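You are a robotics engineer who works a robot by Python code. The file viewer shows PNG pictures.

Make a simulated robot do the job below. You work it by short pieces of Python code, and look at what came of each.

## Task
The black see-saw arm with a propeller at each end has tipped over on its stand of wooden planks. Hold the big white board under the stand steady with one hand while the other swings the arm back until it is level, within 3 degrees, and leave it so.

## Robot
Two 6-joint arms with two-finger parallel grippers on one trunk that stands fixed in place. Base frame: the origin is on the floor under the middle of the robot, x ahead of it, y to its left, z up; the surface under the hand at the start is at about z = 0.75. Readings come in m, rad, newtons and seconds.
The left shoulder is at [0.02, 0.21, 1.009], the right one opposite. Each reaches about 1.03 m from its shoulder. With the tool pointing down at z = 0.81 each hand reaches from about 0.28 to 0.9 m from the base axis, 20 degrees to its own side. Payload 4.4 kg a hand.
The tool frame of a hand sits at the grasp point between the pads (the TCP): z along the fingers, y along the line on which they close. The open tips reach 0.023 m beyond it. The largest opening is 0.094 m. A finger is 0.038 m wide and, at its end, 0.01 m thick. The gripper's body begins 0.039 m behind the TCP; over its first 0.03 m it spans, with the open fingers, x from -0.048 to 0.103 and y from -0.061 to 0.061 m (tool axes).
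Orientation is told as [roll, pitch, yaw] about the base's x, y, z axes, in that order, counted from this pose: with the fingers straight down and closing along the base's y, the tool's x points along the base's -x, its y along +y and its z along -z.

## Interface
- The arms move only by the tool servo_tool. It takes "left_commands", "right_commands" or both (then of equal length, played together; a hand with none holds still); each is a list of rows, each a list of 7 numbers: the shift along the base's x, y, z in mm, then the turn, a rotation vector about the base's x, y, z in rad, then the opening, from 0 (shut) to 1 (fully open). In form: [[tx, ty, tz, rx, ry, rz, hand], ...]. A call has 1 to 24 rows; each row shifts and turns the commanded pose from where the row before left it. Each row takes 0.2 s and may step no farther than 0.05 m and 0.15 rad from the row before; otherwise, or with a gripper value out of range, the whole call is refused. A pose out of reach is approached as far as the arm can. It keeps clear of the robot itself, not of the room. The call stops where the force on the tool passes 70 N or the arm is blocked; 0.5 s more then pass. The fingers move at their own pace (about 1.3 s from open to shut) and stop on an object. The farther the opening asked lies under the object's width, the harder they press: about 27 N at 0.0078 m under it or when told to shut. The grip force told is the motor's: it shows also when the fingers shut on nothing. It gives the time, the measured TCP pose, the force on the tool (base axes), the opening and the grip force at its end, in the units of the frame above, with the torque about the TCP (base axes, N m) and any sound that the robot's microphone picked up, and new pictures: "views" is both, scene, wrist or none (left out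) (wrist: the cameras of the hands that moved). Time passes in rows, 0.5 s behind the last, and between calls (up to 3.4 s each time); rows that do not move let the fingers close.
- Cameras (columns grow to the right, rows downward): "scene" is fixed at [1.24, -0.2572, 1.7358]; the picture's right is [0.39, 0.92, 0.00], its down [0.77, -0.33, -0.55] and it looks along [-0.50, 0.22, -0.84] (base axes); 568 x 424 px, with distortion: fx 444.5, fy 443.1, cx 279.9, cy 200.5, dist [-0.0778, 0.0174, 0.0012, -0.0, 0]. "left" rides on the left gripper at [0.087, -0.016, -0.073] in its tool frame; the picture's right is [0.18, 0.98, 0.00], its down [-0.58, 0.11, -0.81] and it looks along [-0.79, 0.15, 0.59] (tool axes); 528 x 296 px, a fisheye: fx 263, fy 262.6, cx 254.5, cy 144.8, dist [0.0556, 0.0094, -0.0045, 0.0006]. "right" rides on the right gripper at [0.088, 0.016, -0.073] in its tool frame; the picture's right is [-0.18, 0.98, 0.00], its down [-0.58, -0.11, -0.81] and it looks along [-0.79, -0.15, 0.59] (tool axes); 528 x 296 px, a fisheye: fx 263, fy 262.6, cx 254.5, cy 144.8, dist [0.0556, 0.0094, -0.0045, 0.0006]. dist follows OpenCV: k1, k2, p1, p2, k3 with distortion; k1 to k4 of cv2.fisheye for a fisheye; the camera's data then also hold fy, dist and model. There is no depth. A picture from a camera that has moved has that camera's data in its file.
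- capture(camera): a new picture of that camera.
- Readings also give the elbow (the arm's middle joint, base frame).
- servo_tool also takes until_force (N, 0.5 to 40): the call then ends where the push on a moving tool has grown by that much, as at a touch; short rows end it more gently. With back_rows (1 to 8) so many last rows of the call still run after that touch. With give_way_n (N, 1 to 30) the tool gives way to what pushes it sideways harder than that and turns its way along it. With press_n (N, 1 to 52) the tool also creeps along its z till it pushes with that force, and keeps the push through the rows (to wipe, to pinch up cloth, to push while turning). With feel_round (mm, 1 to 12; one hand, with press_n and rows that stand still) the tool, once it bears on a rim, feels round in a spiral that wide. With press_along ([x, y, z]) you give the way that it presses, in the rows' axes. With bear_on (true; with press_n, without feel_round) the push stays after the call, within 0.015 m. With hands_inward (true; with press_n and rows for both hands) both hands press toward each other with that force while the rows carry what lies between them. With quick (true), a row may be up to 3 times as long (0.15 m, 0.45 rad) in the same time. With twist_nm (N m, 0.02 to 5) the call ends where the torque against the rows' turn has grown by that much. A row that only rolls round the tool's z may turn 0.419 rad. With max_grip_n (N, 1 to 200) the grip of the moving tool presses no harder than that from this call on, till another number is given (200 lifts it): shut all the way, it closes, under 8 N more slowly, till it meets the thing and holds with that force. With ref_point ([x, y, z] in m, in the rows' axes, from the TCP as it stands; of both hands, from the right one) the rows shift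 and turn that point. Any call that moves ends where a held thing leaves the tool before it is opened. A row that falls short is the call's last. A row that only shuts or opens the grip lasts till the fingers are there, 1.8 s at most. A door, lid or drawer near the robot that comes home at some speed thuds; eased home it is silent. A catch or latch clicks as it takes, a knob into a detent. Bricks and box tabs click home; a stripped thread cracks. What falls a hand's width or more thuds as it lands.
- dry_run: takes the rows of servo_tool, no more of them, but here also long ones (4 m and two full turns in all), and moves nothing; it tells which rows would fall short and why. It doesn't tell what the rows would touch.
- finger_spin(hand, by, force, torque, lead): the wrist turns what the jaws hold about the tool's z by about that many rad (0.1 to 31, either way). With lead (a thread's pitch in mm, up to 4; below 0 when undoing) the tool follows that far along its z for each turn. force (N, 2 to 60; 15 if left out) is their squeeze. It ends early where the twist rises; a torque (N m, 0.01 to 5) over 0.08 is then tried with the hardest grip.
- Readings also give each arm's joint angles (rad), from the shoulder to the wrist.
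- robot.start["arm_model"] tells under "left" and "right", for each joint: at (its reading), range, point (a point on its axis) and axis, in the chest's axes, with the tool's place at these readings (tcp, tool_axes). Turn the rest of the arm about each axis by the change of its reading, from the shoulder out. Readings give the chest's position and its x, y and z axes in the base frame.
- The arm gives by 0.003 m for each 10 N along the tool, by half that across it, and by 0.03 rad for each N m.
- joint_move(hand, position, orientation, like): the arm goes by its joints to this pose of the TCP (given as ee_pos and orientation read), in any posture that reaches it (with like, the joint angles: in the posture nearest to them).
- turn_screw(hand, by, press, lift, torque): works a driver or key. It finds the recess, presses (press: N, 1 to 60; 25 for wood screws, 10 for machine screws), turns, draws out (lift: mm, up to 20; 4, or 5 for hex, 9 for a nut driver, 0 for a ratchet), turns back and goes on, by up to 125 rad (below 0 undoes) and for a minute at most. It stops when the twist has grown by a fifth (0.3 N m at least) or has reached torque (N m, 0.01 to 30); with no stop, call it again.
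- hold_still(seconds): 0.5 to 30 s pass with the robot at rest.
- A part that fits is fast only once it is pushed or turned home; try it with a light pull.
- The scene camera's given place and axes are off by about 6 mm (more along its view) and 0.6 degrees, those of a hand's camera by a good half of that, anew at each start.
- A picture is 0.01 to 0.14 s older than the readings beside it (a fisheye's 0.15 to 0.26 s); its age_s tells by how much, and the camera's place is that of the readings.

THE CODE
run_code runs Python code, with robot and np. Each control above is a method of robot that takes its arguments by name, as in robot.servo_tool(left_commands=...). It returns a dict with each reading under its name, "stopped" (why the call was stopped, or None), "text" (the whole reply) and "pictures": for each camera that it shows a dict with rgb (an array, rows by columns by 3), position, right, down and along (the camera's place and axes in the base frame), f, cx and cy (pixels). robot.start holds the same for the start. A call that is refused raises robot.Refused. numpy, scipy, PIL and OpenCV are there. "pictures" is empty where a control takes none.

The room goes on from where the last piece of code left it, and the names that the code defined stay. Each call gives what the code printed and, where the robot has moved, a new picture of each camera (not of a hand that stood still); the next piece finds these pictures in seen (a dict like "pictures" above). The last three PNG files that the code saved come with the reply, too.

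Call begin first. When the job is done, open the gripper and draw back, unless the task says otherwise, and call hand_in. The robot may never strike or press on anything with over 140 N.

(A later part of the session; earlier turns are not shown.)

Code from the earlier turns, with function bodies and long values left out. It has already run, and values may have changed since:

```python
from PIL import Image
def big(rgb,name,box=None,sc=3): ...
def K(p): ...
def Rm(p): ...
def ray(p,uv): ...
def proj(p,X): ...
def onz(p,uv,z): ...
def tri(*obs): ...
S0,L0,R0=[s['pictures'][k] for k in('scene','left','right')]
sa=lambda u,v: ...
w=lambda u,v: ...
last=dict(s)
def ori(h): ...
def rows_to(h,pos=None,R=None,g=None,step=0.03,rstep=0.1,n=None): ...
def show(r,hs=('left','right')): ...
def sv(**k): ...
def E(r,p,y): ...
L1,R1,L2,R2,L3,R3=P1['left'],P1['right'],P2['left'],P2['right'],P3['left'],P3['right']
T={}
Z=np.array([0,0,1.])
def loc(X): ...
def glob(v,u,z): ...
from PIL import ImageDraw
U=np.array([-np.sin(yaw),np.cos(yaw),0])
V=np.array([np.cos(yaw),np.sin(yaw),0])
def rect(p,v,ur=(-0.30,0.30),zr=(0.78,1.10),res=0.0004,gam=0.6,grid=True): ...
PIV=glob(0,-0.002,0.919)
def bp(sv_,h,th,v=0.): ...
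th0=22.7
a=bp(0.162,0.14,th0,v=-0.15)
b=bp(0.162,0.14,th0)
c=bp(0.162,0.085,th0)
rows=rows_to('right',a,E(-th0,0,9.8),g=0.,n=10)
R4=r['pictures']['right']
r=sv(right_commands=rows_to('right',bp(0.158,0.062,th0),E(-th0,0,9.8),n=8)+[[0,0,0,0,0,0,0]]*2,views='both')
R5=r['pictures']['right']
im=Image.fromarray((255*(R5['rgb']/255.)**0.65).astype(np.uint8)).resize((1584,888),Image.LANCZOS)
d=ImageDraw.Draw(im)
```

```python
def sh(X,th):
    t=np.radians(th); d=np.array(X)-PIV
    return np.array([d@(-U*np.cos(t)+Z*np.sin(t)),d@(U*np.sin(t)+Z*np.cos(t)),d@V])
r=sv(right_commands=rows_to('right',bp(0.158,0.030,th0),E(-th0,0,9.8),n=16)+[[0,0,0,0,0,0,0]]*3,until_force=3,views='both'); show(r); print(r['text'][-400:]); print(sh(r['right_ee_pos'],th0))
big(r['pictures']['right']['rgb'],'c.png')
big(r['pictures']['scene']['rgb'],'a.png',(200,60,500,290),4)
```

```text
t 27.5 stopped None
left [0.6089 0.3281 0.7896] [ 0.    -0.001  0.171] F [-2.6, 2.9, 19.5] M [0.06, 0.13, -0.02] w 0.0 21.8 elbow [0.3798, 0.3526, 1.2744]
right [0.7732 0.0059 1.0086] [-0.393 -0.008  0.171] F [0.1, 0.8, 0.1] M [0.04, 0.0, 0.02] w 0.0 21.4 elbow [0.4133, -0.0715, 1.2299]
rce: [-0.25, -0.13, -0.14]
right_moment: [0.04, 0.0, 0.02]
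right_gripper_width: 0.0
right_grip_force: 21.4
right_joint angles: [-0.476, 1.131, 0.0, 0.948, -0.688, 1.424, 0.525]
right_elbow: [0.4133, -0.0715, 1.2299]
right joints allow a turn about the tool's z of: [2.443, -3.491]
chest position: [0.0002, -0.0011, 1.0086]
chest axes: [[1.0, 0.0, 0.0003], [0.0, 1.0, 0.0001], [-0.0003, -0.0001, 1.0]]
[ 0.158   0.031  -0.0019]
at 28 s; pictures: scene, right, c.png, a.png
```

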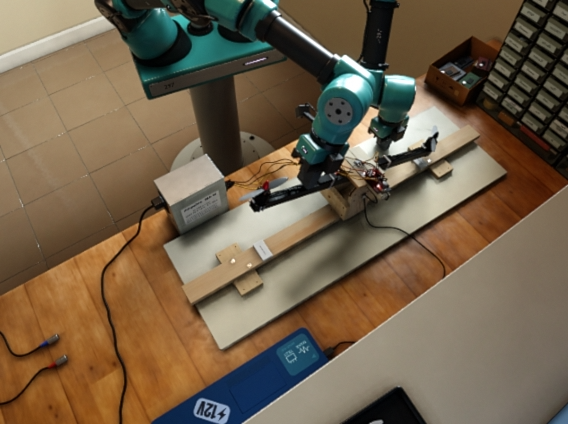

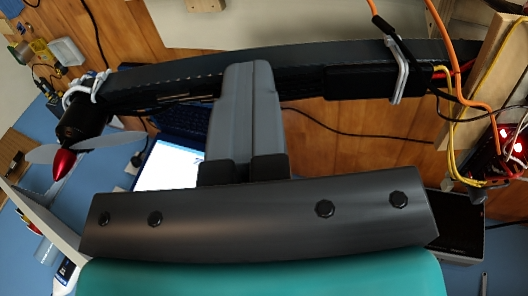

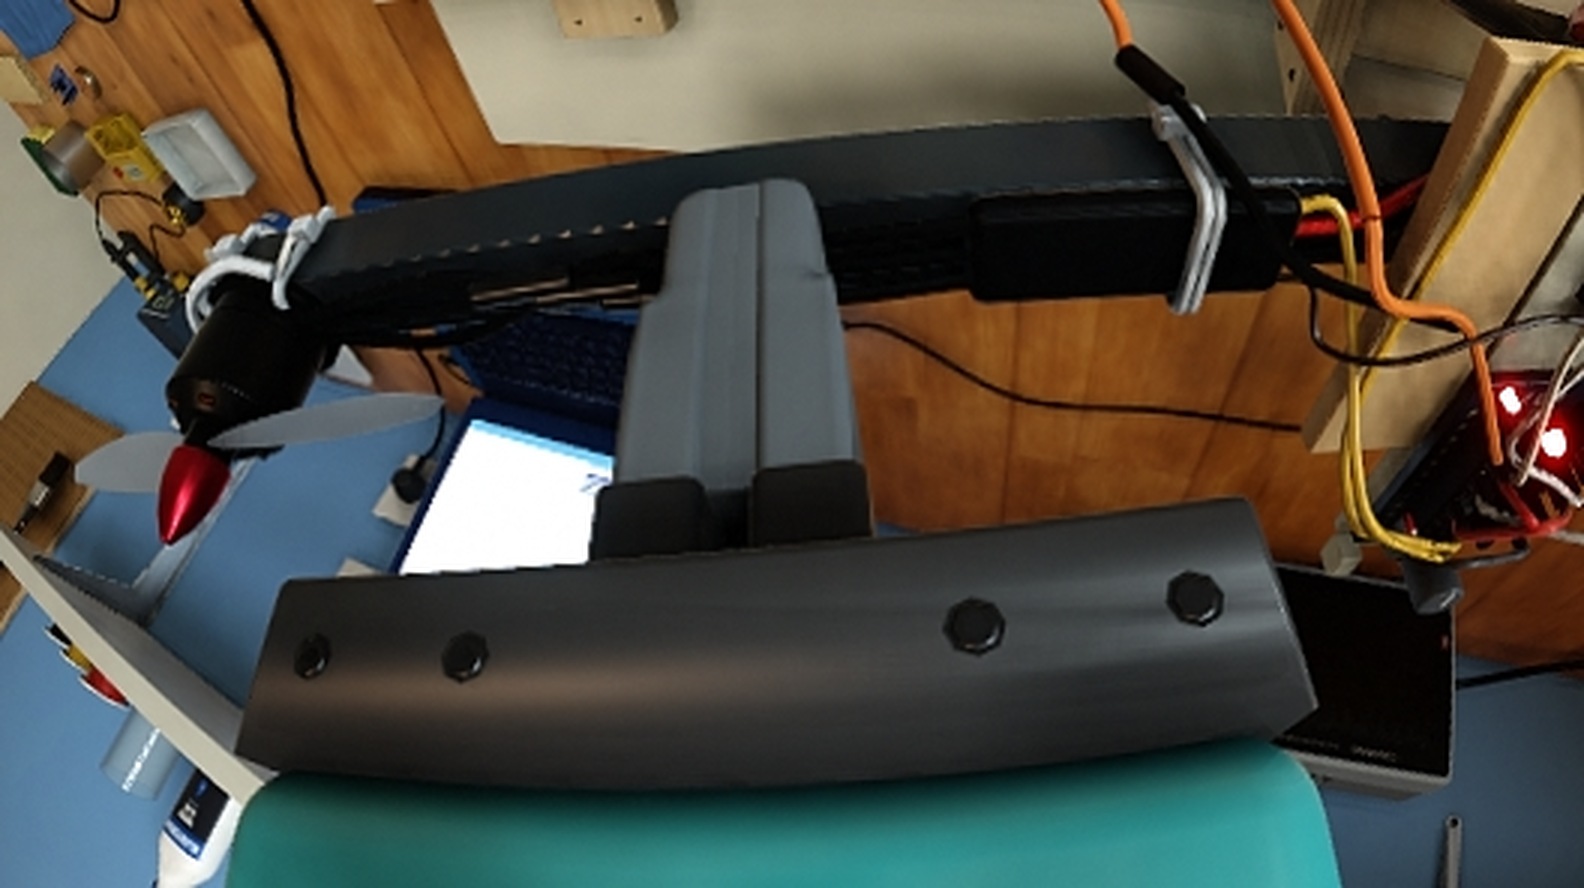

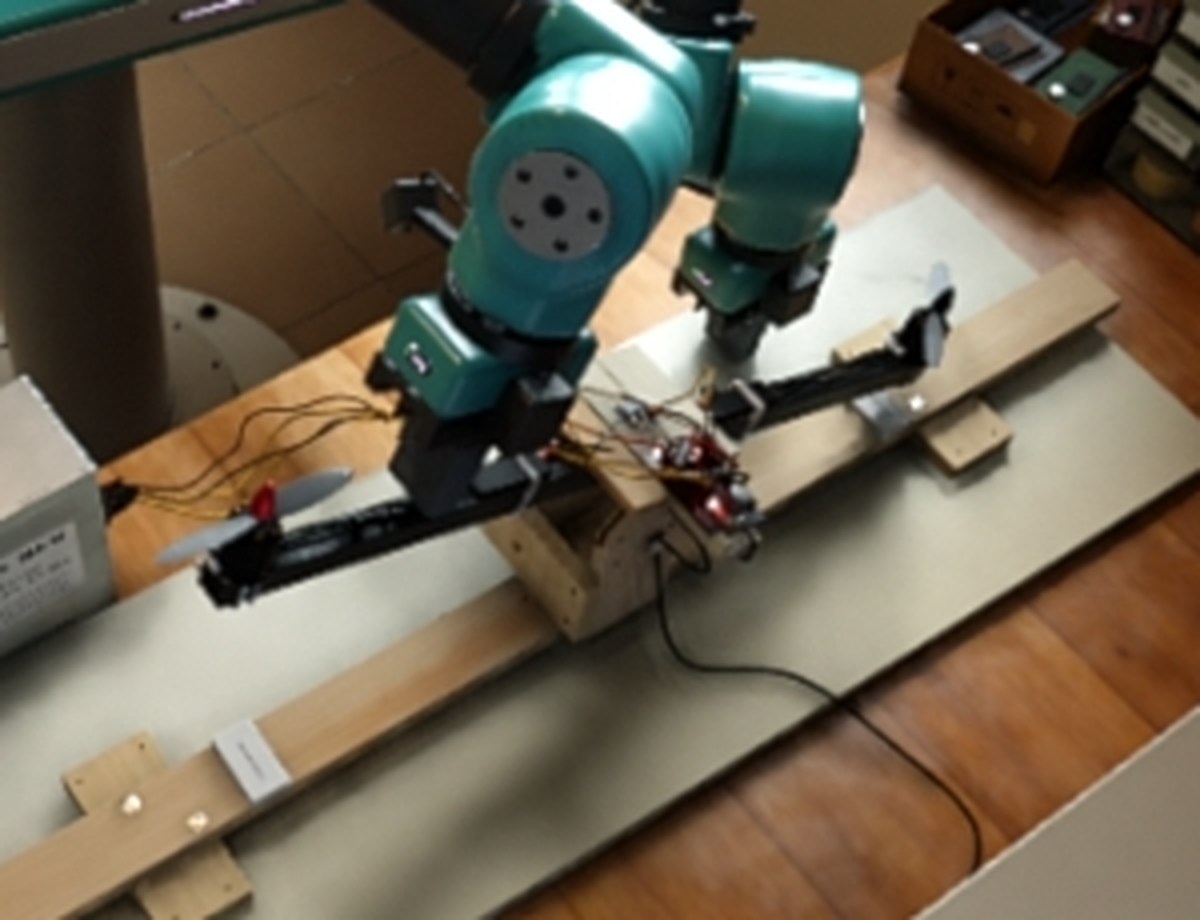

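```python
from scipy.optimize import minimize_scalar
th0=22.8
RS=sh(T['rspin'][0],th0); LS=sh(T['lspin'][0],th0); print(RS,LS)
def ang(p,uv,m,off=(0,0)):
    f=lambda th: np.linalg.norm(proj(p,bp(m[0],m[1],th,m[2]))[0]+off-np.array(uv))
    o=minimize_scalar(f,bounds=(-25,30),method='bounded'); return round(o.x,2),round(o.fun,2)
R6=r['pictures']['right']; S6=r['pictures']['scene']
sb=lambda u,v:(200+u/4-.5,60+v/4-.5)
print('before',ang(R4,w(342,217),RS),ang(R5,w(201,472),RS),ang(S0,sb(290,453),RS),ang(S0,sb(942,311),LS))
print('now',ang(R6,w(168,543),RS),ang(S6,sb(271,481),RS),ang(S6,sb(953,288),LS))
```

```text
[ 0.2665  0.064  -0.0006] [-0.2639  0.0639  0.0014]
before (np.float64(23.42), np.float64(3.5)) (np.float64(23.17), np.float64(1.82)) (np.float64(23.54), np.float64(1.2)) (np.float64(20.91), np.float64(0.75))
now (np.float64(19.21), np.float64(3.24)) (np.float64(19.85), np.float64(1.4)) (np.float64(16.52), np.float64(0.87))
at 28 s; pictures: none, as the robot has not moved
```

```python
def arc(tha,thb,n,s_=0.158,h=0.042):
    rows=[];p=np.array(last['right_ee_pos']);Rc=ori('right');roll0=np.degrees(last['right_orientation'][0])
    for i in range(1,n+1):
        th=tha+(thb-tha)*i/n; q=bp(s_,h,th); Rn=E(roll0+(-thb-roll0)*i/n,0,9.8)
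        rows.append([*((q-p)*1000),*(Rn*Rc.inv()).as_rotvec(),0]);p=q;Rc=Rn
    return rows
print(sh(last['right_ee_pos'],18.8))
r=sv(right_commands=arc(18.8,7,20)+[[0,0,0,0,0,0,0]]*3,until_force=8,views='both'); show(r); print(sh(r['right_ee_pos'],7))
R7=r['pictures']['right']; S7=r['pictures']['scene']
big(R7['rgb'],'c.png'); big(S7['rgb'],'a.png',(200,60,500,290),4)
```

```text
[ 0.1555  0.0417 -0.0019]
t 32.3 stopped None
left [0.609  0.3281 0.7896] [ 0.    -0.001  0.171] F [-1.8, 2.2, 19.7] M [-0.02, 0.18, -0.04] w 0.0 21.3 elbow [0.3798, 0.3526, 1.2744]
right [ 0.7774 -0.0124  0.9779] [-0.126  0.005  0.171] F [-0.5, 0.3, 0.0] M [0.02, -0.01, -0.03] w 0.0 21.1 elbow [0.4217, -0.1077, 1.2338]
[ 0.1585  0.0399 -0.0009]
at 32 s; pictures: scene, right, c.png, a.png
```

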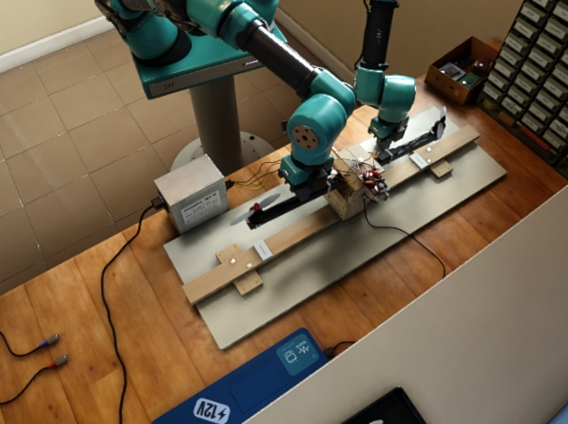

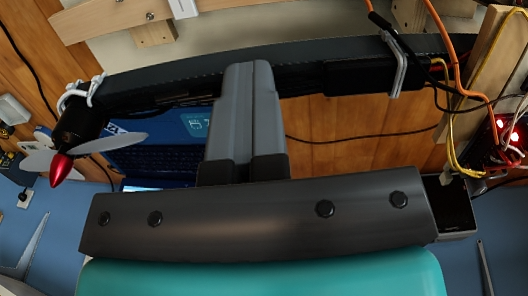

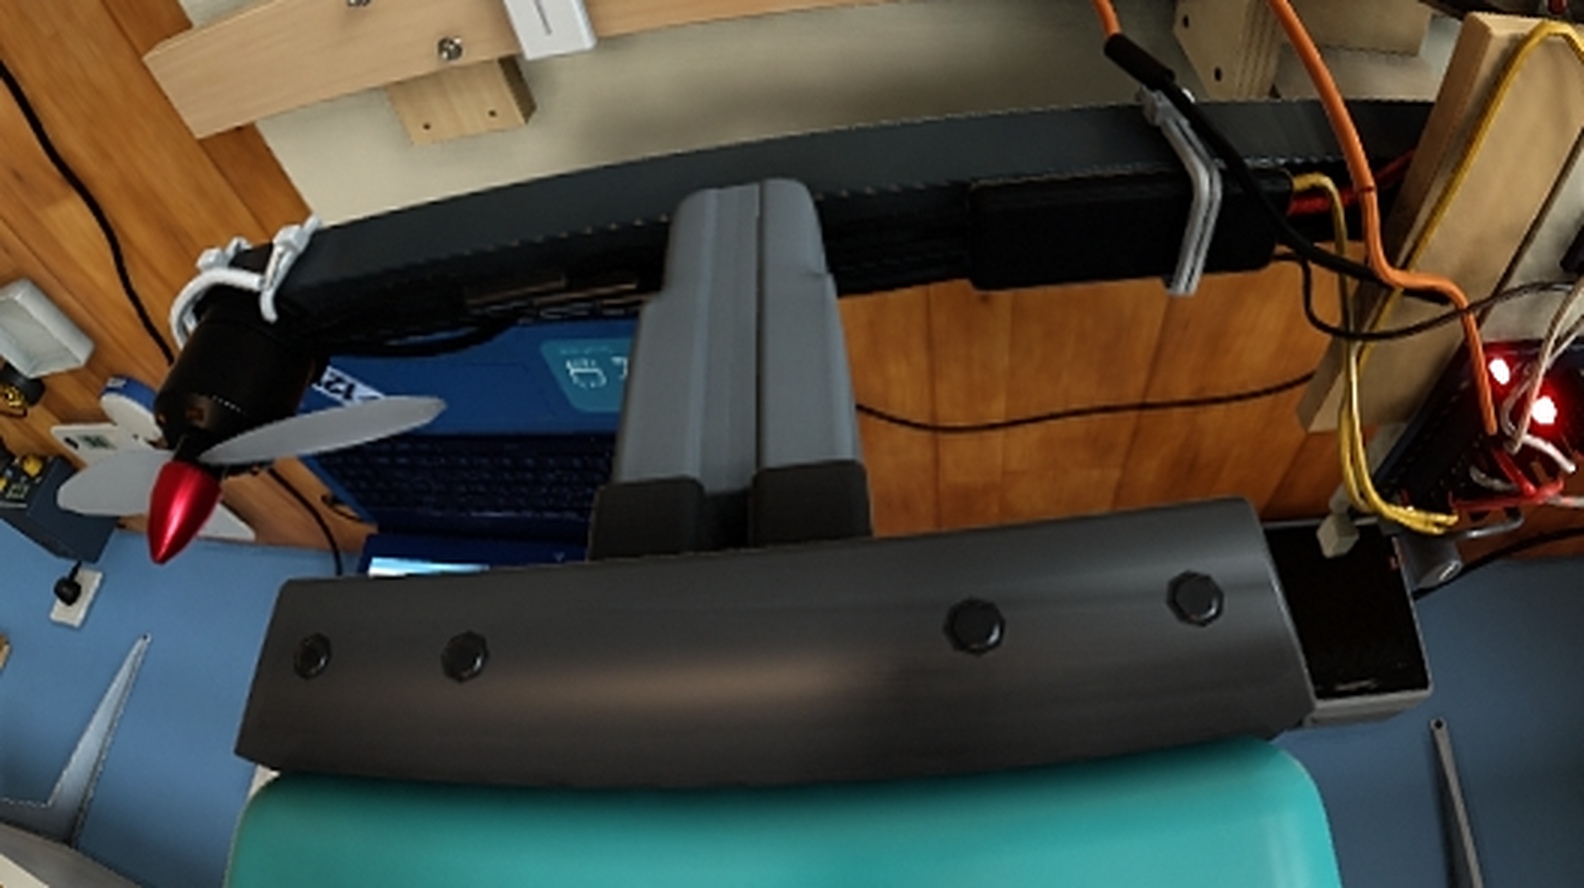

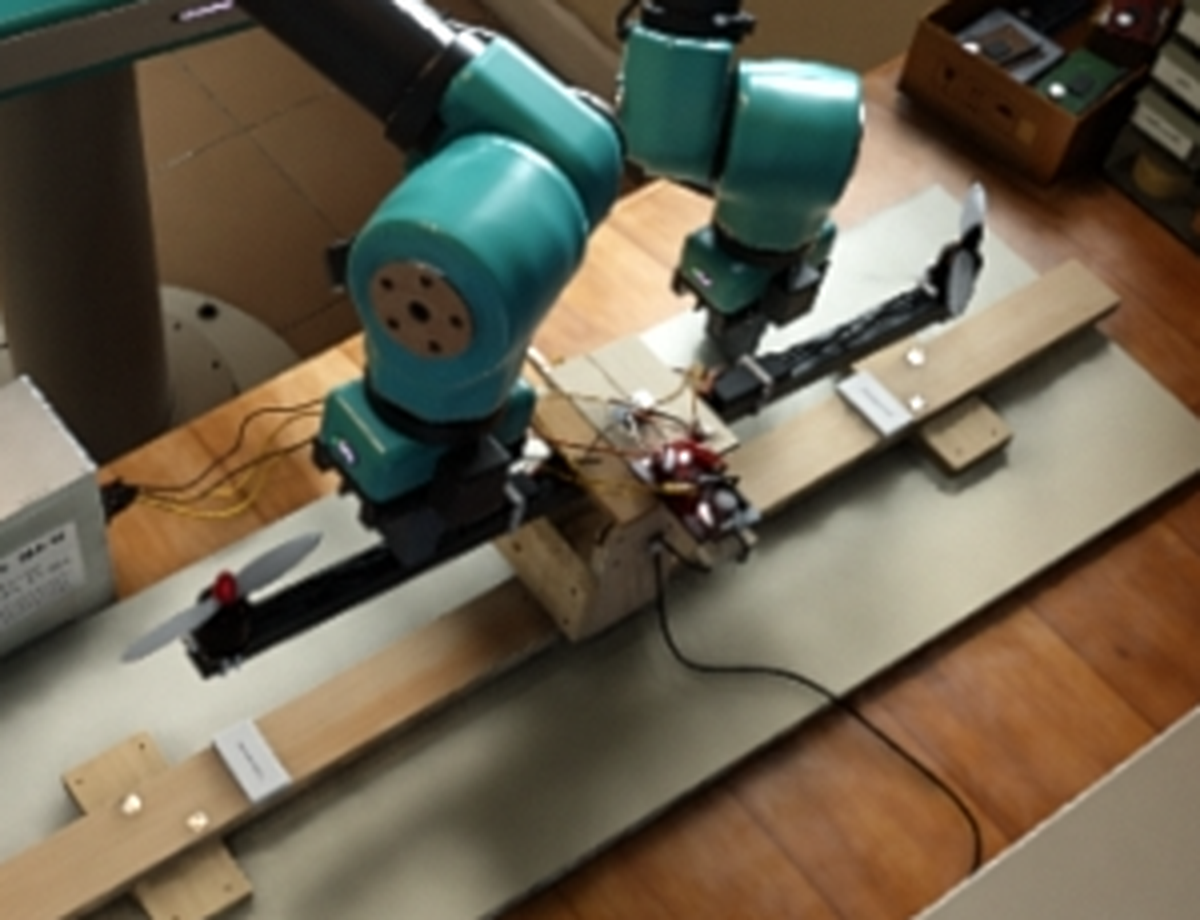

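```python
print('now',ang(R7,w(160,563),RS),ang(S7,sb(228,572),RS),ang(S7,sb(981,226),LS))
def edges(p,name,ur=(-0.3,0.3),zr=(0.85,1.02),v=0.012):
    im=rect(p,v,ur,zr); im.save(name)
edges(S7,'a.png'); edges(R7,'c.png',v=-0.01)
```

```text
now (np.float64(6.92), np.float64(3.38)) (np.float64(7.37), np.float64(0.66)) (np.float64(3.99), np.float64(0.12))
at 32 s; pictures: a.png, c.png
```

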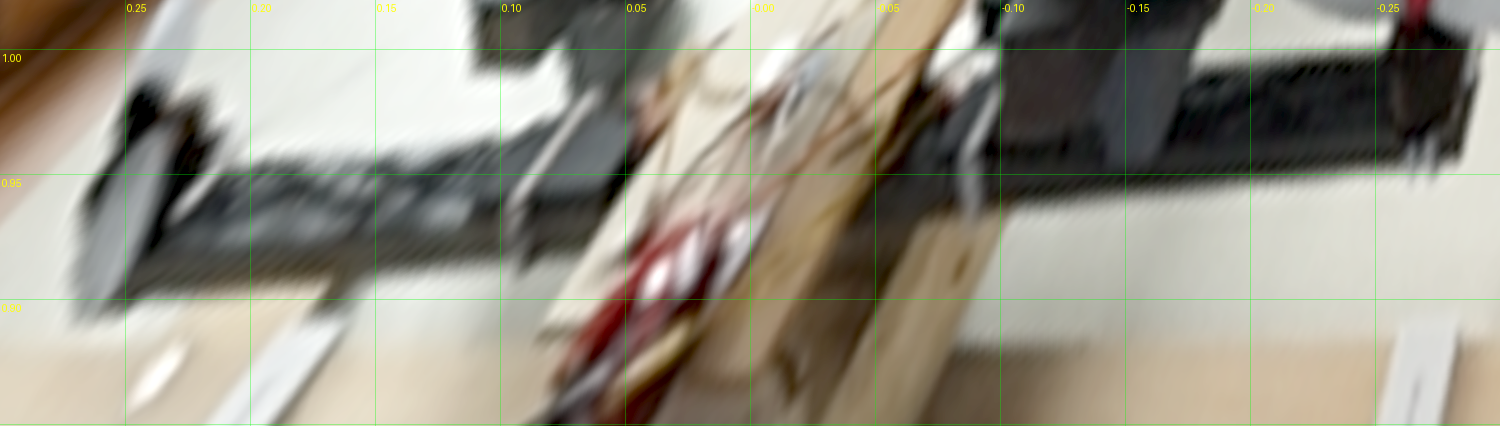

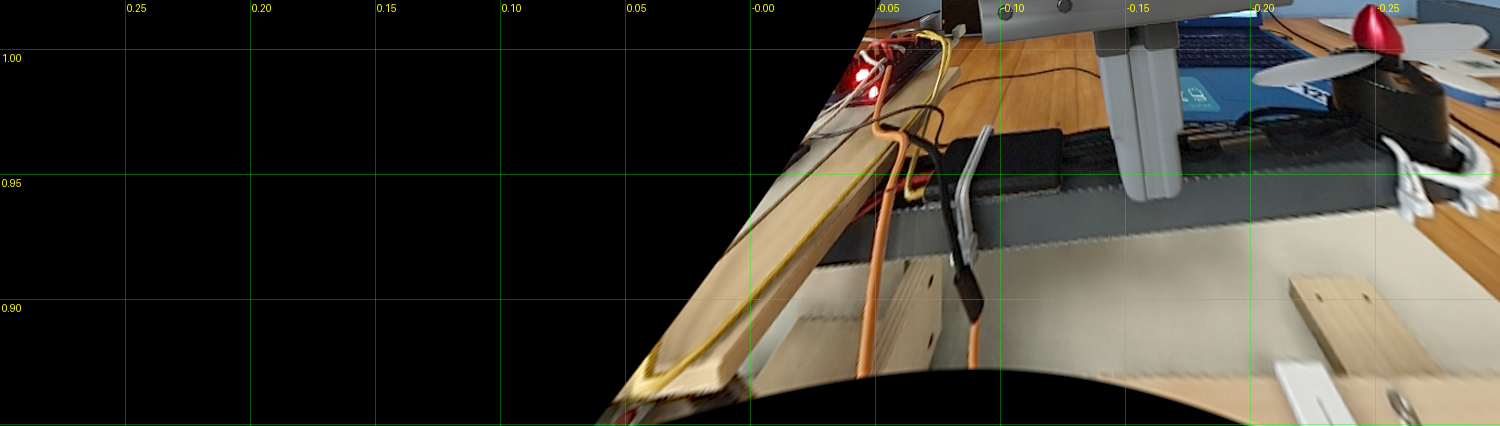

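```python
def kin():
    p=last['right_ee_pos']
    return minimize_scalar(lambda t:abs(sh(p,t)[1]-0.0422),bounds=(-15,25),method='bounded').x
print(kin())
r=sv(right_commands=arc(kin(),1.5,16,h=0.0422)+[[0,0,0,0,0,0,0]]*3,until_force=8,views='both'); show(r); print(kin())
R8=r['pictures']['right']; S8=r['pictures']['scene']
edges(S8,'a.png'); edges(R8,'b.png',v=-0.01); big(R8['rgb'],'c.png')
```

```text
6.158518455687876
t 36.3 stopped None
left [0.609  0.3281 0.7896] [ 0.    -0.001  0.171] F [-1.7, 2.5, 19.8] M [0.07, 0.14, 0.01] w 0.0 21.4 elbow [0.3798, 0.3526, 1.2744]
right [ 0.7788 -0.0164  0.9664] [-0.027  0.002  0.173] F [0.6, -0.6, 0.2] M [0.01, 0.01, -0.01] w 0.0 21.0 elbow [0.4209, -0.1177, 1.2322]
1.8924672152071271
at 36 s; pictures: scene, right, a.png, b.png, c.png
```

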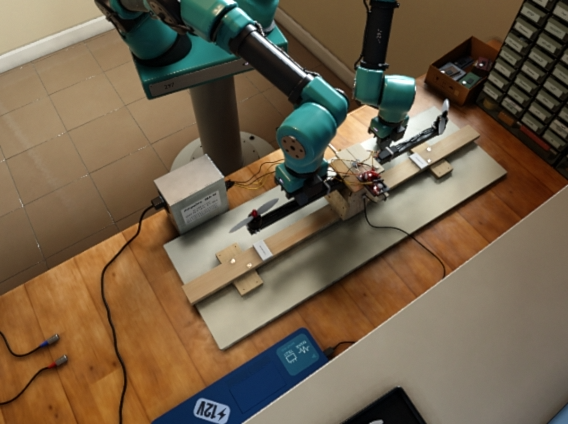

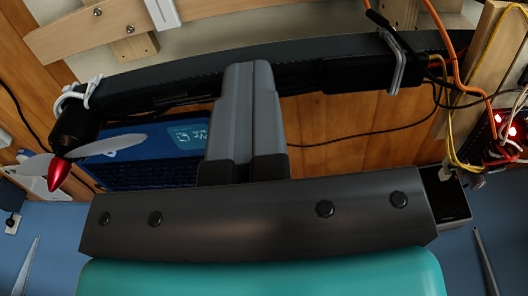

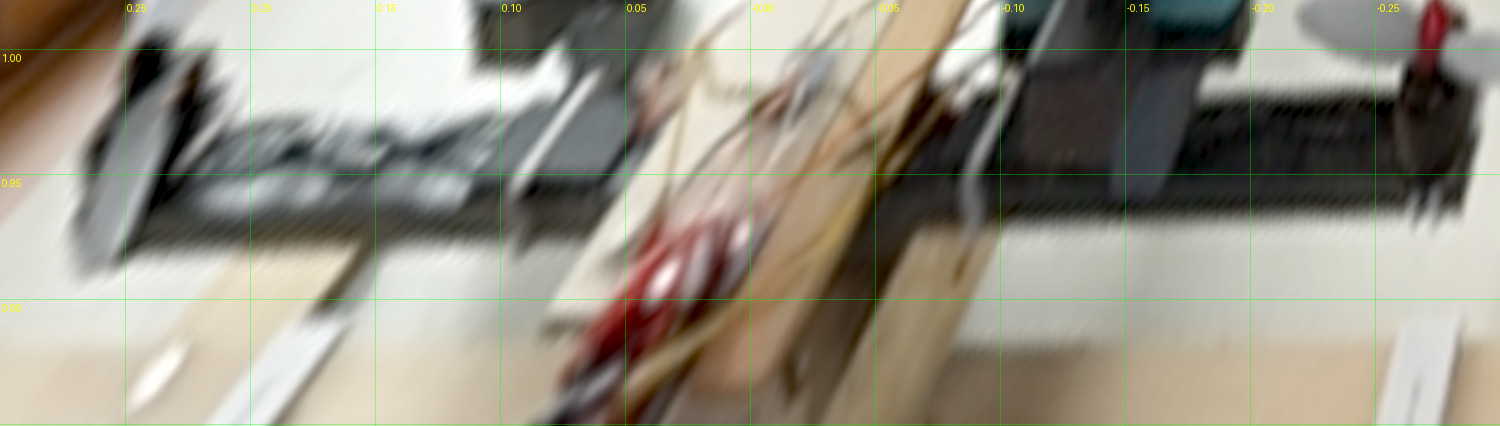

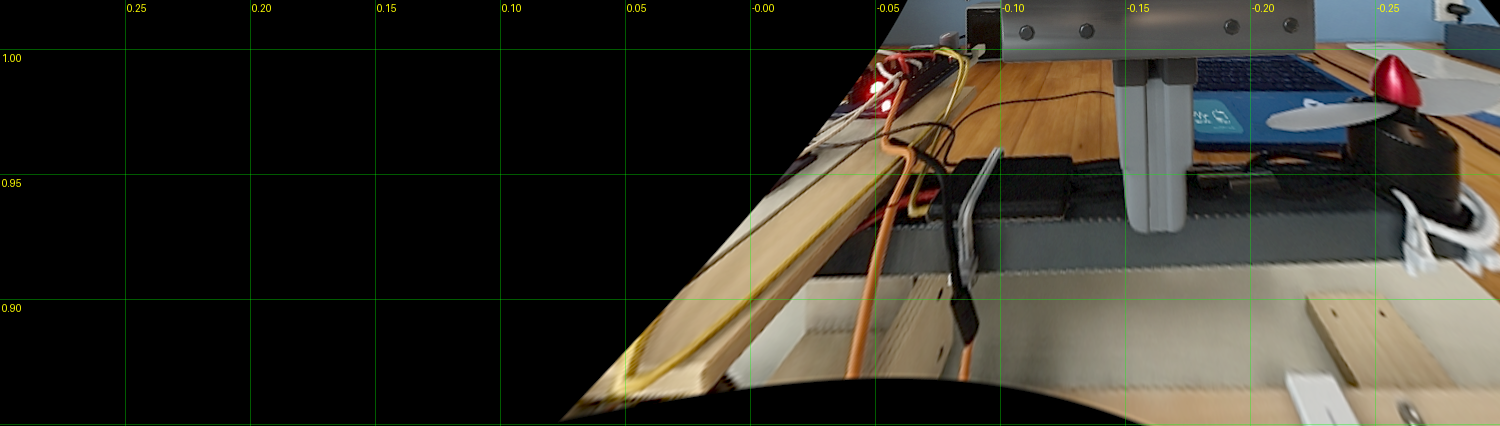

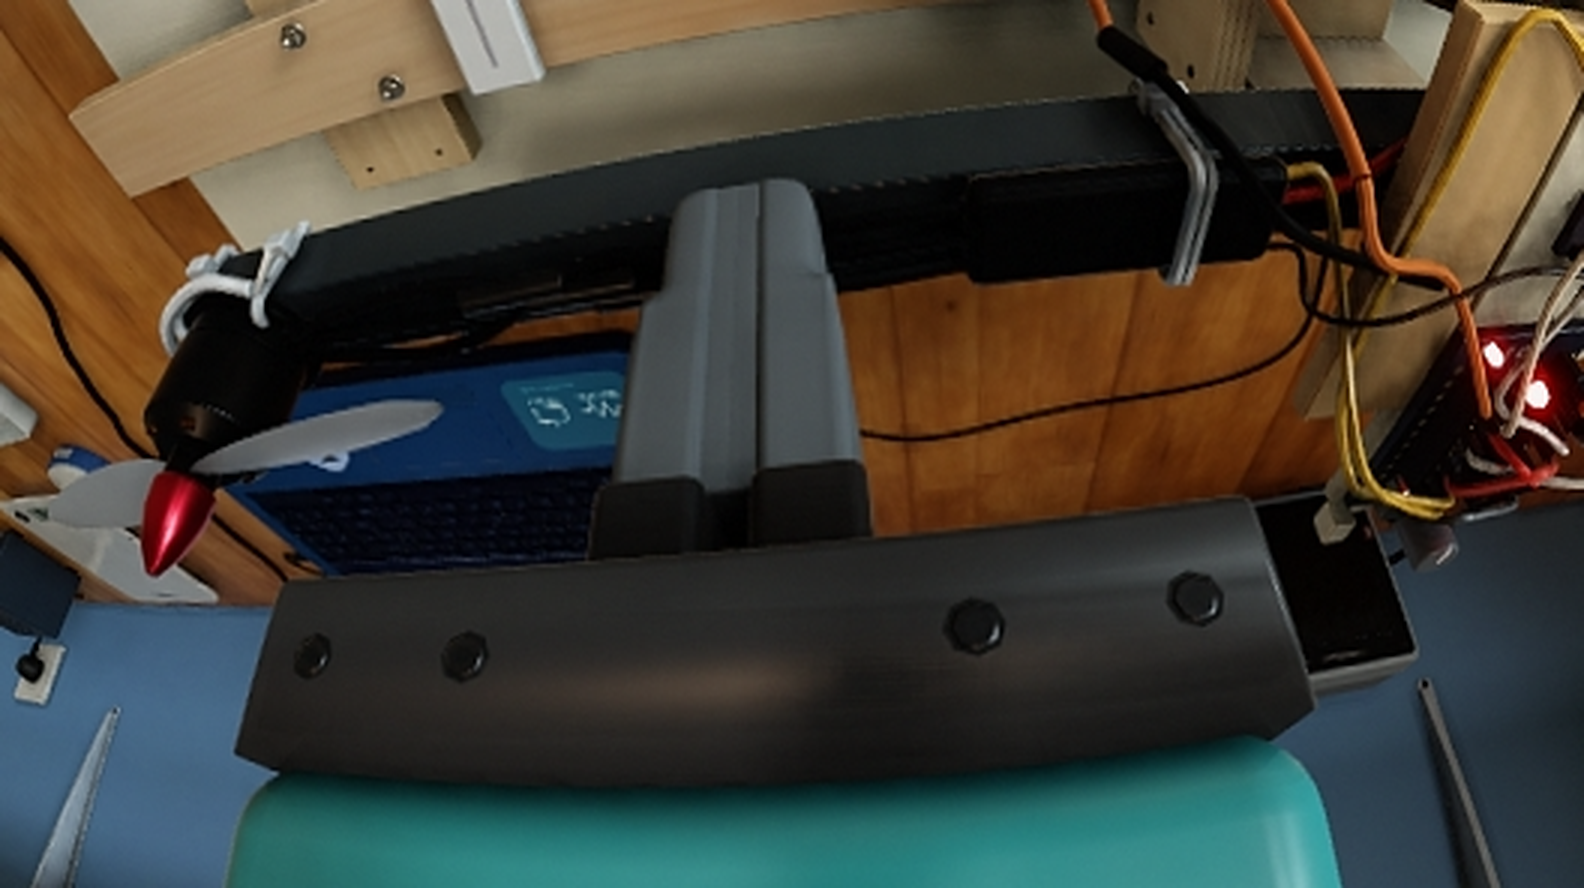

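```python
r=sv(right_commands=[[0,0,-0.5,0,0,0,0]]*8+[[0,0,0,0,0,0,0]]*3,until_force=8,views='both'); show(r); print(kin())
edges(r['pictures']['scene'],'a.png')
r=sv(right_commands=[[0,0,2,0,0,0,0]]*5+[[0,0,10,0,0,0,0]]*4+[[0,0,0,0,0,0,0]]*5,views='both'); show(r)
edges(r['pictures']['scene'],'b.png'); edges(r['pictures']['right'],'c.png',v=-0.01)
```

```text
t 38.7 stopped None
left [0.609  0.3281 0.7896] [ 0.    -0.001  0.171] F [-1.0, 2.0, 20.4] M [0.03, 0.16, 0.02] w 0.0 21.3 elbow [0.3798, 0.3526, 1.2744]
right [ 0.7798 -0.016   0.9626] [-0.027  0.002  0.173] F [0.0, 0.4, -0.1] M [-0.01, 0.0, -0.02] w 0.0 20.8 elbow [0.4246, -0.1188, 1.231]
0.512067611160313
t 41.6 stopped None
left [0.609  0.3281 0.7896] [ 0.    -0.001  0.171] F [-2.6, 2.0, 20.0] M [0.03, 0.16, -0.05] w 0.0 21.2 elbow [0.3798, 0.3526, 1.2744]
right [ 0.7772 -0.0163  1.0123] [-0.027  0.002  0.173] F [0.2, -0.2, 0.3] M [-0.02, -0.03, 0.01] w 0.0 21.1 elbow [0.4136, -0.1172, 1.248]
at 42 s; pictures: scene, right, a.png, b.png, c.png
```

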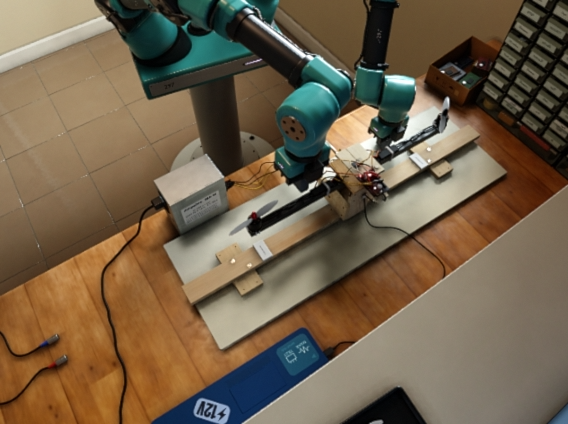

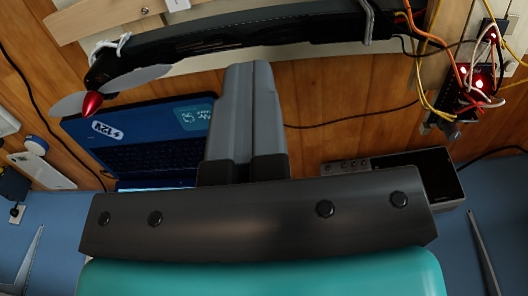

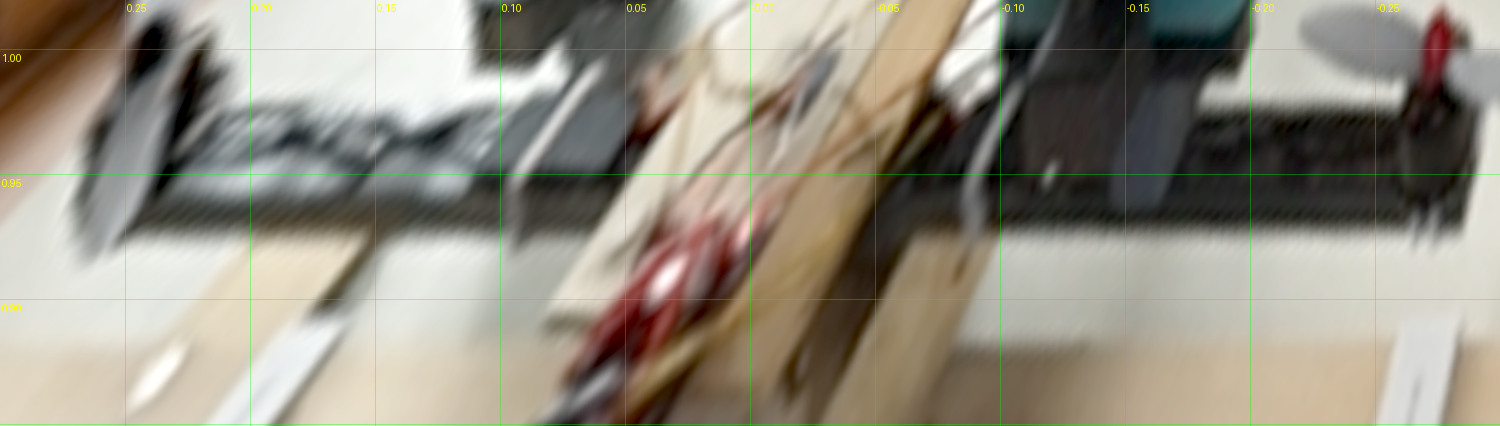

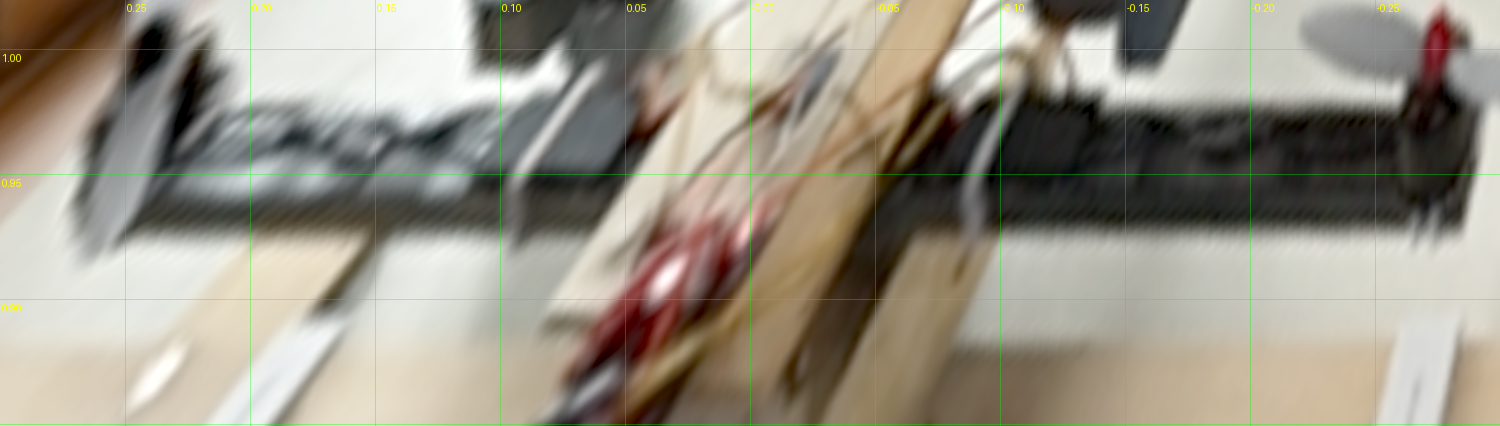

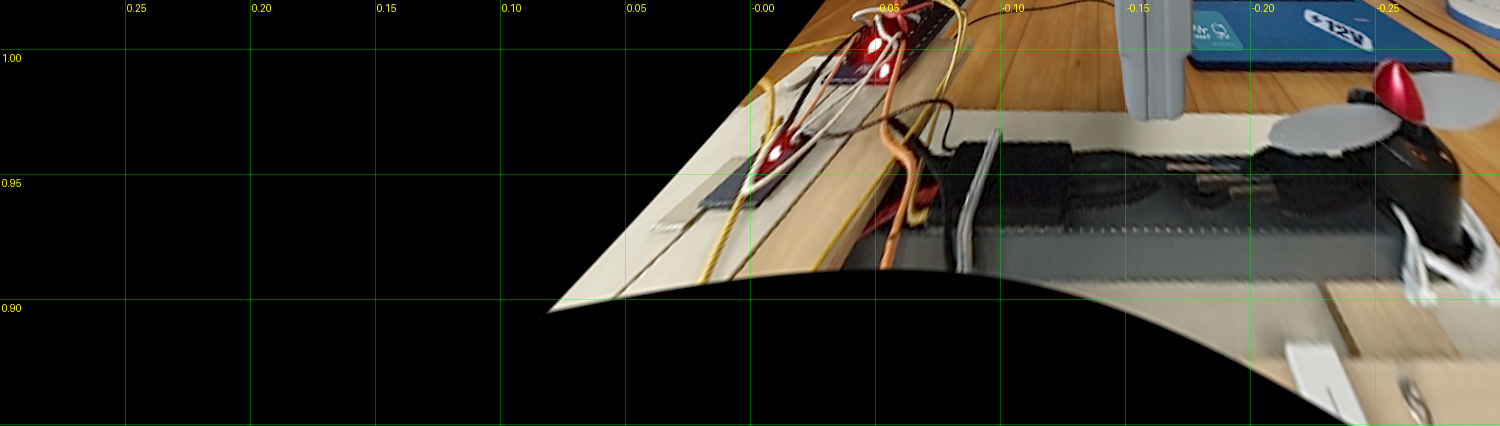

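```python
r=sv(right_commands=rows_to('right',[0.76,-0.02,1.09],n=5),views='none')
r=sv(right_commands=rows_to('right',[0.53,-0.10,1.10],E(0,-10,15),g=1.,n=12),views='none'); show(r)
r=sv(left_commands=[[0,0,3,0,0,0,0]]*4+[[-2,0,10,0,0,0,0]]*3,views='none'); show(r)
r=sv(left_commands=rows_to('left',[0.53,0.32,0.98],n=8),views='none')
r=sv(left_commands=rows_to('left',[0.47,0.33,1.08],E(0,-10,0),g=1.,n=8),views='none'); show(r)
r=robot.hold_still(seconds=10); last.update(r); show(r)
F={k:robot.capture(camera=k)['pictures'][k] for k in('scene','left','right')}
ims=[rect(F[k],v,zr=(0.78,1.02)) for k,v in(('scene',0.012),('left',-0.01),('right',-0.01))]
for im,n in zip(ims,'abc'): im.save(n+'.png')
```

```text
t 46.0 stopped None
left [0.609  0.3281 0.7896] [ 0.    -0.001  0.171] F [-0.9, 2.9, 19.1] M [0.03, 0.16, -0.01] w 0.0 21.3 elbow [0.3798, 0.3526, 1.2744]
right [ 0.5278 -0.0991  1.1004] [ 0.006 -0.178  0.262] F [-1.2, -0.7, -0.1] M [0.01, 0.0, 0.0] w 0.094 0.0 elbow [0.1973, -0.2667, 1.4409]
t 47.8 stopped None
left [0.6006 0.3283 0.8228] [-0.003 -0.001  0.171] F [-0.7, -0.9, 0.4] M [0.03, 0.0, 0.01] w 0.0 21.1 elbow [0.3609, 0.3534, 1.2973]
right [ 0.5283 -0.0989  1.1003] [ 0.007 -0.176  0.258] F [-0.2, 0.8, -0.7] M [0.01, 0.01, -0.01] w 0.094 0.1 elbow [0.1962, -0.2672, 1.4404]
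t 51.9 stopped None
left [0.4724 0.3294 1.0797] [ 0.002 -0.173  0.007] F [-0.6, 0.3, 0.0] M [0.02, -0.03, -0.03] w 0.0932 0.1 elbow [0.1089, 0.3601, 1.4474]
right [ 0.5281 -0.0989  1.1004] [ 0.007 -0.176  0.258] F [0.5, 0.1, -0.5] M [0.0, -0.01, 0.0] w 0.094 0.1 elbow [0.194, -0.2675, 1.4425]
t 61.9 stopped None
left [0.4726 0.3294 1.0794] [ 0.    -0.173  0.007] F [0.0, 0.1, -0.1] M [0.02, -0.01, -0.01] w 0.0932 0.1 elbow [0.1112, 0.3606, 1.4453]
right [ 0.5282 -0.0989  1.1003] [ 0.007 -0.176  0.258] F [-0.4, -0.2, 0.6] M [0.0, 0.0, 0.02] w 0.094 0.1 elbow [0.194, -0.2675, 1.4425]
at 62 s; pictures: scene, right, left, a.png, b.png, c.png
```

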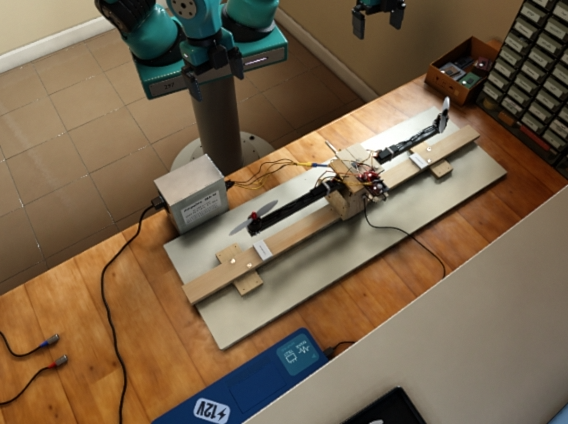

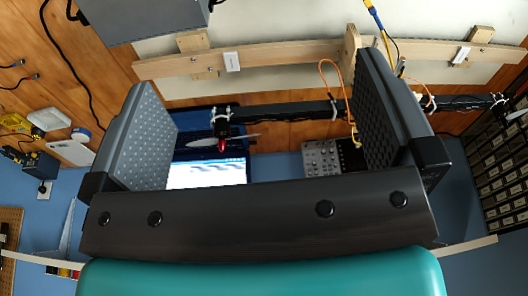

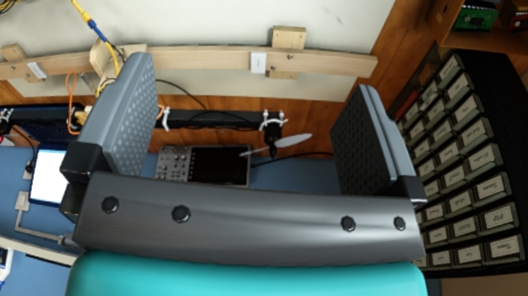

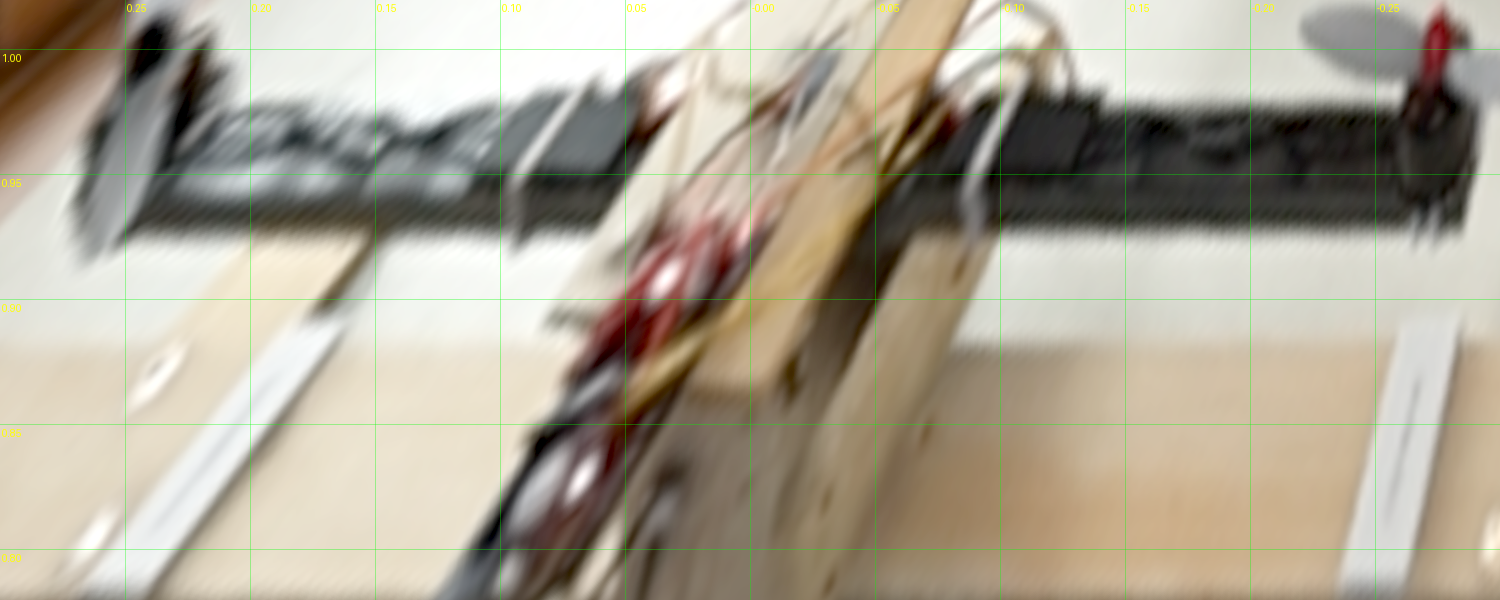

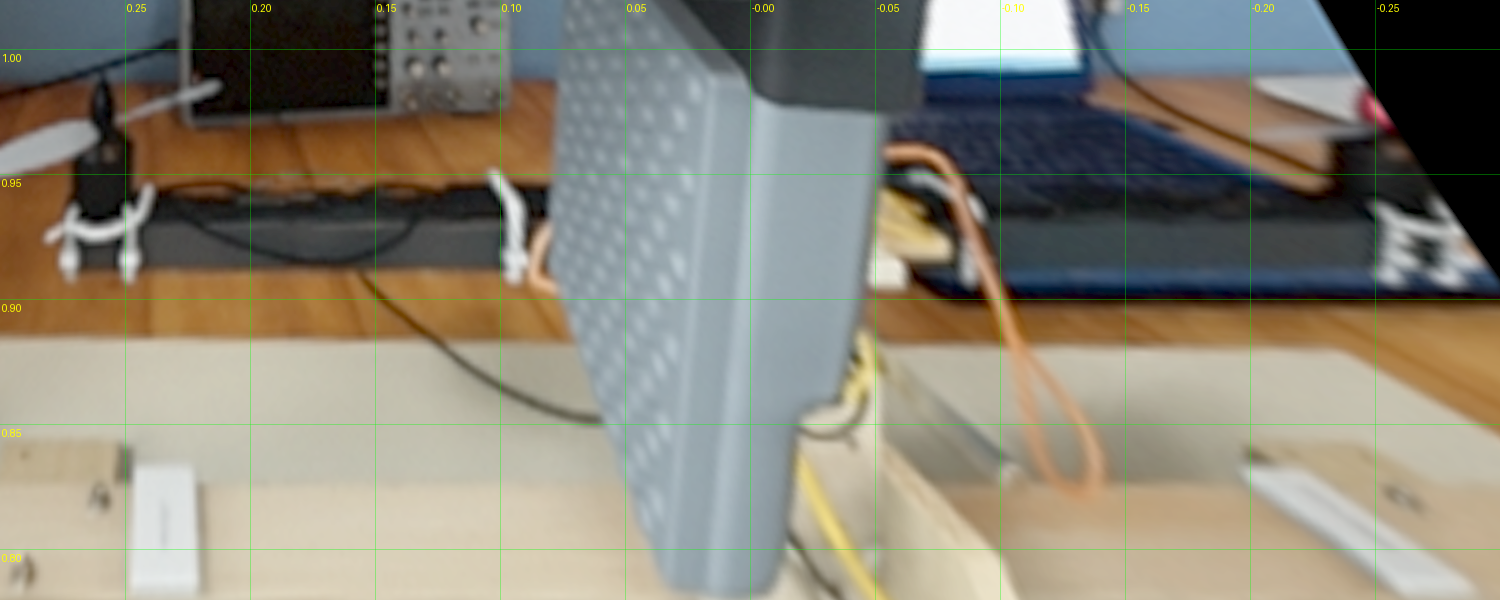

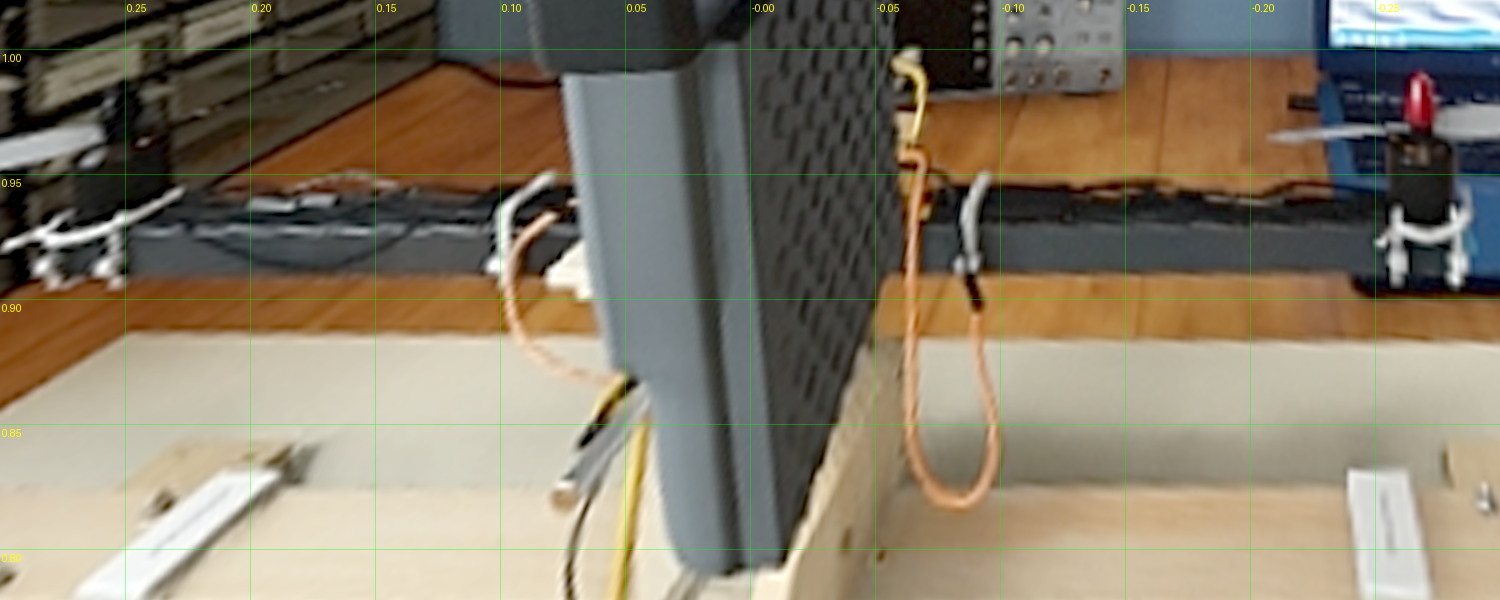

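Request:
hand_in()

```text
Handed in.
```

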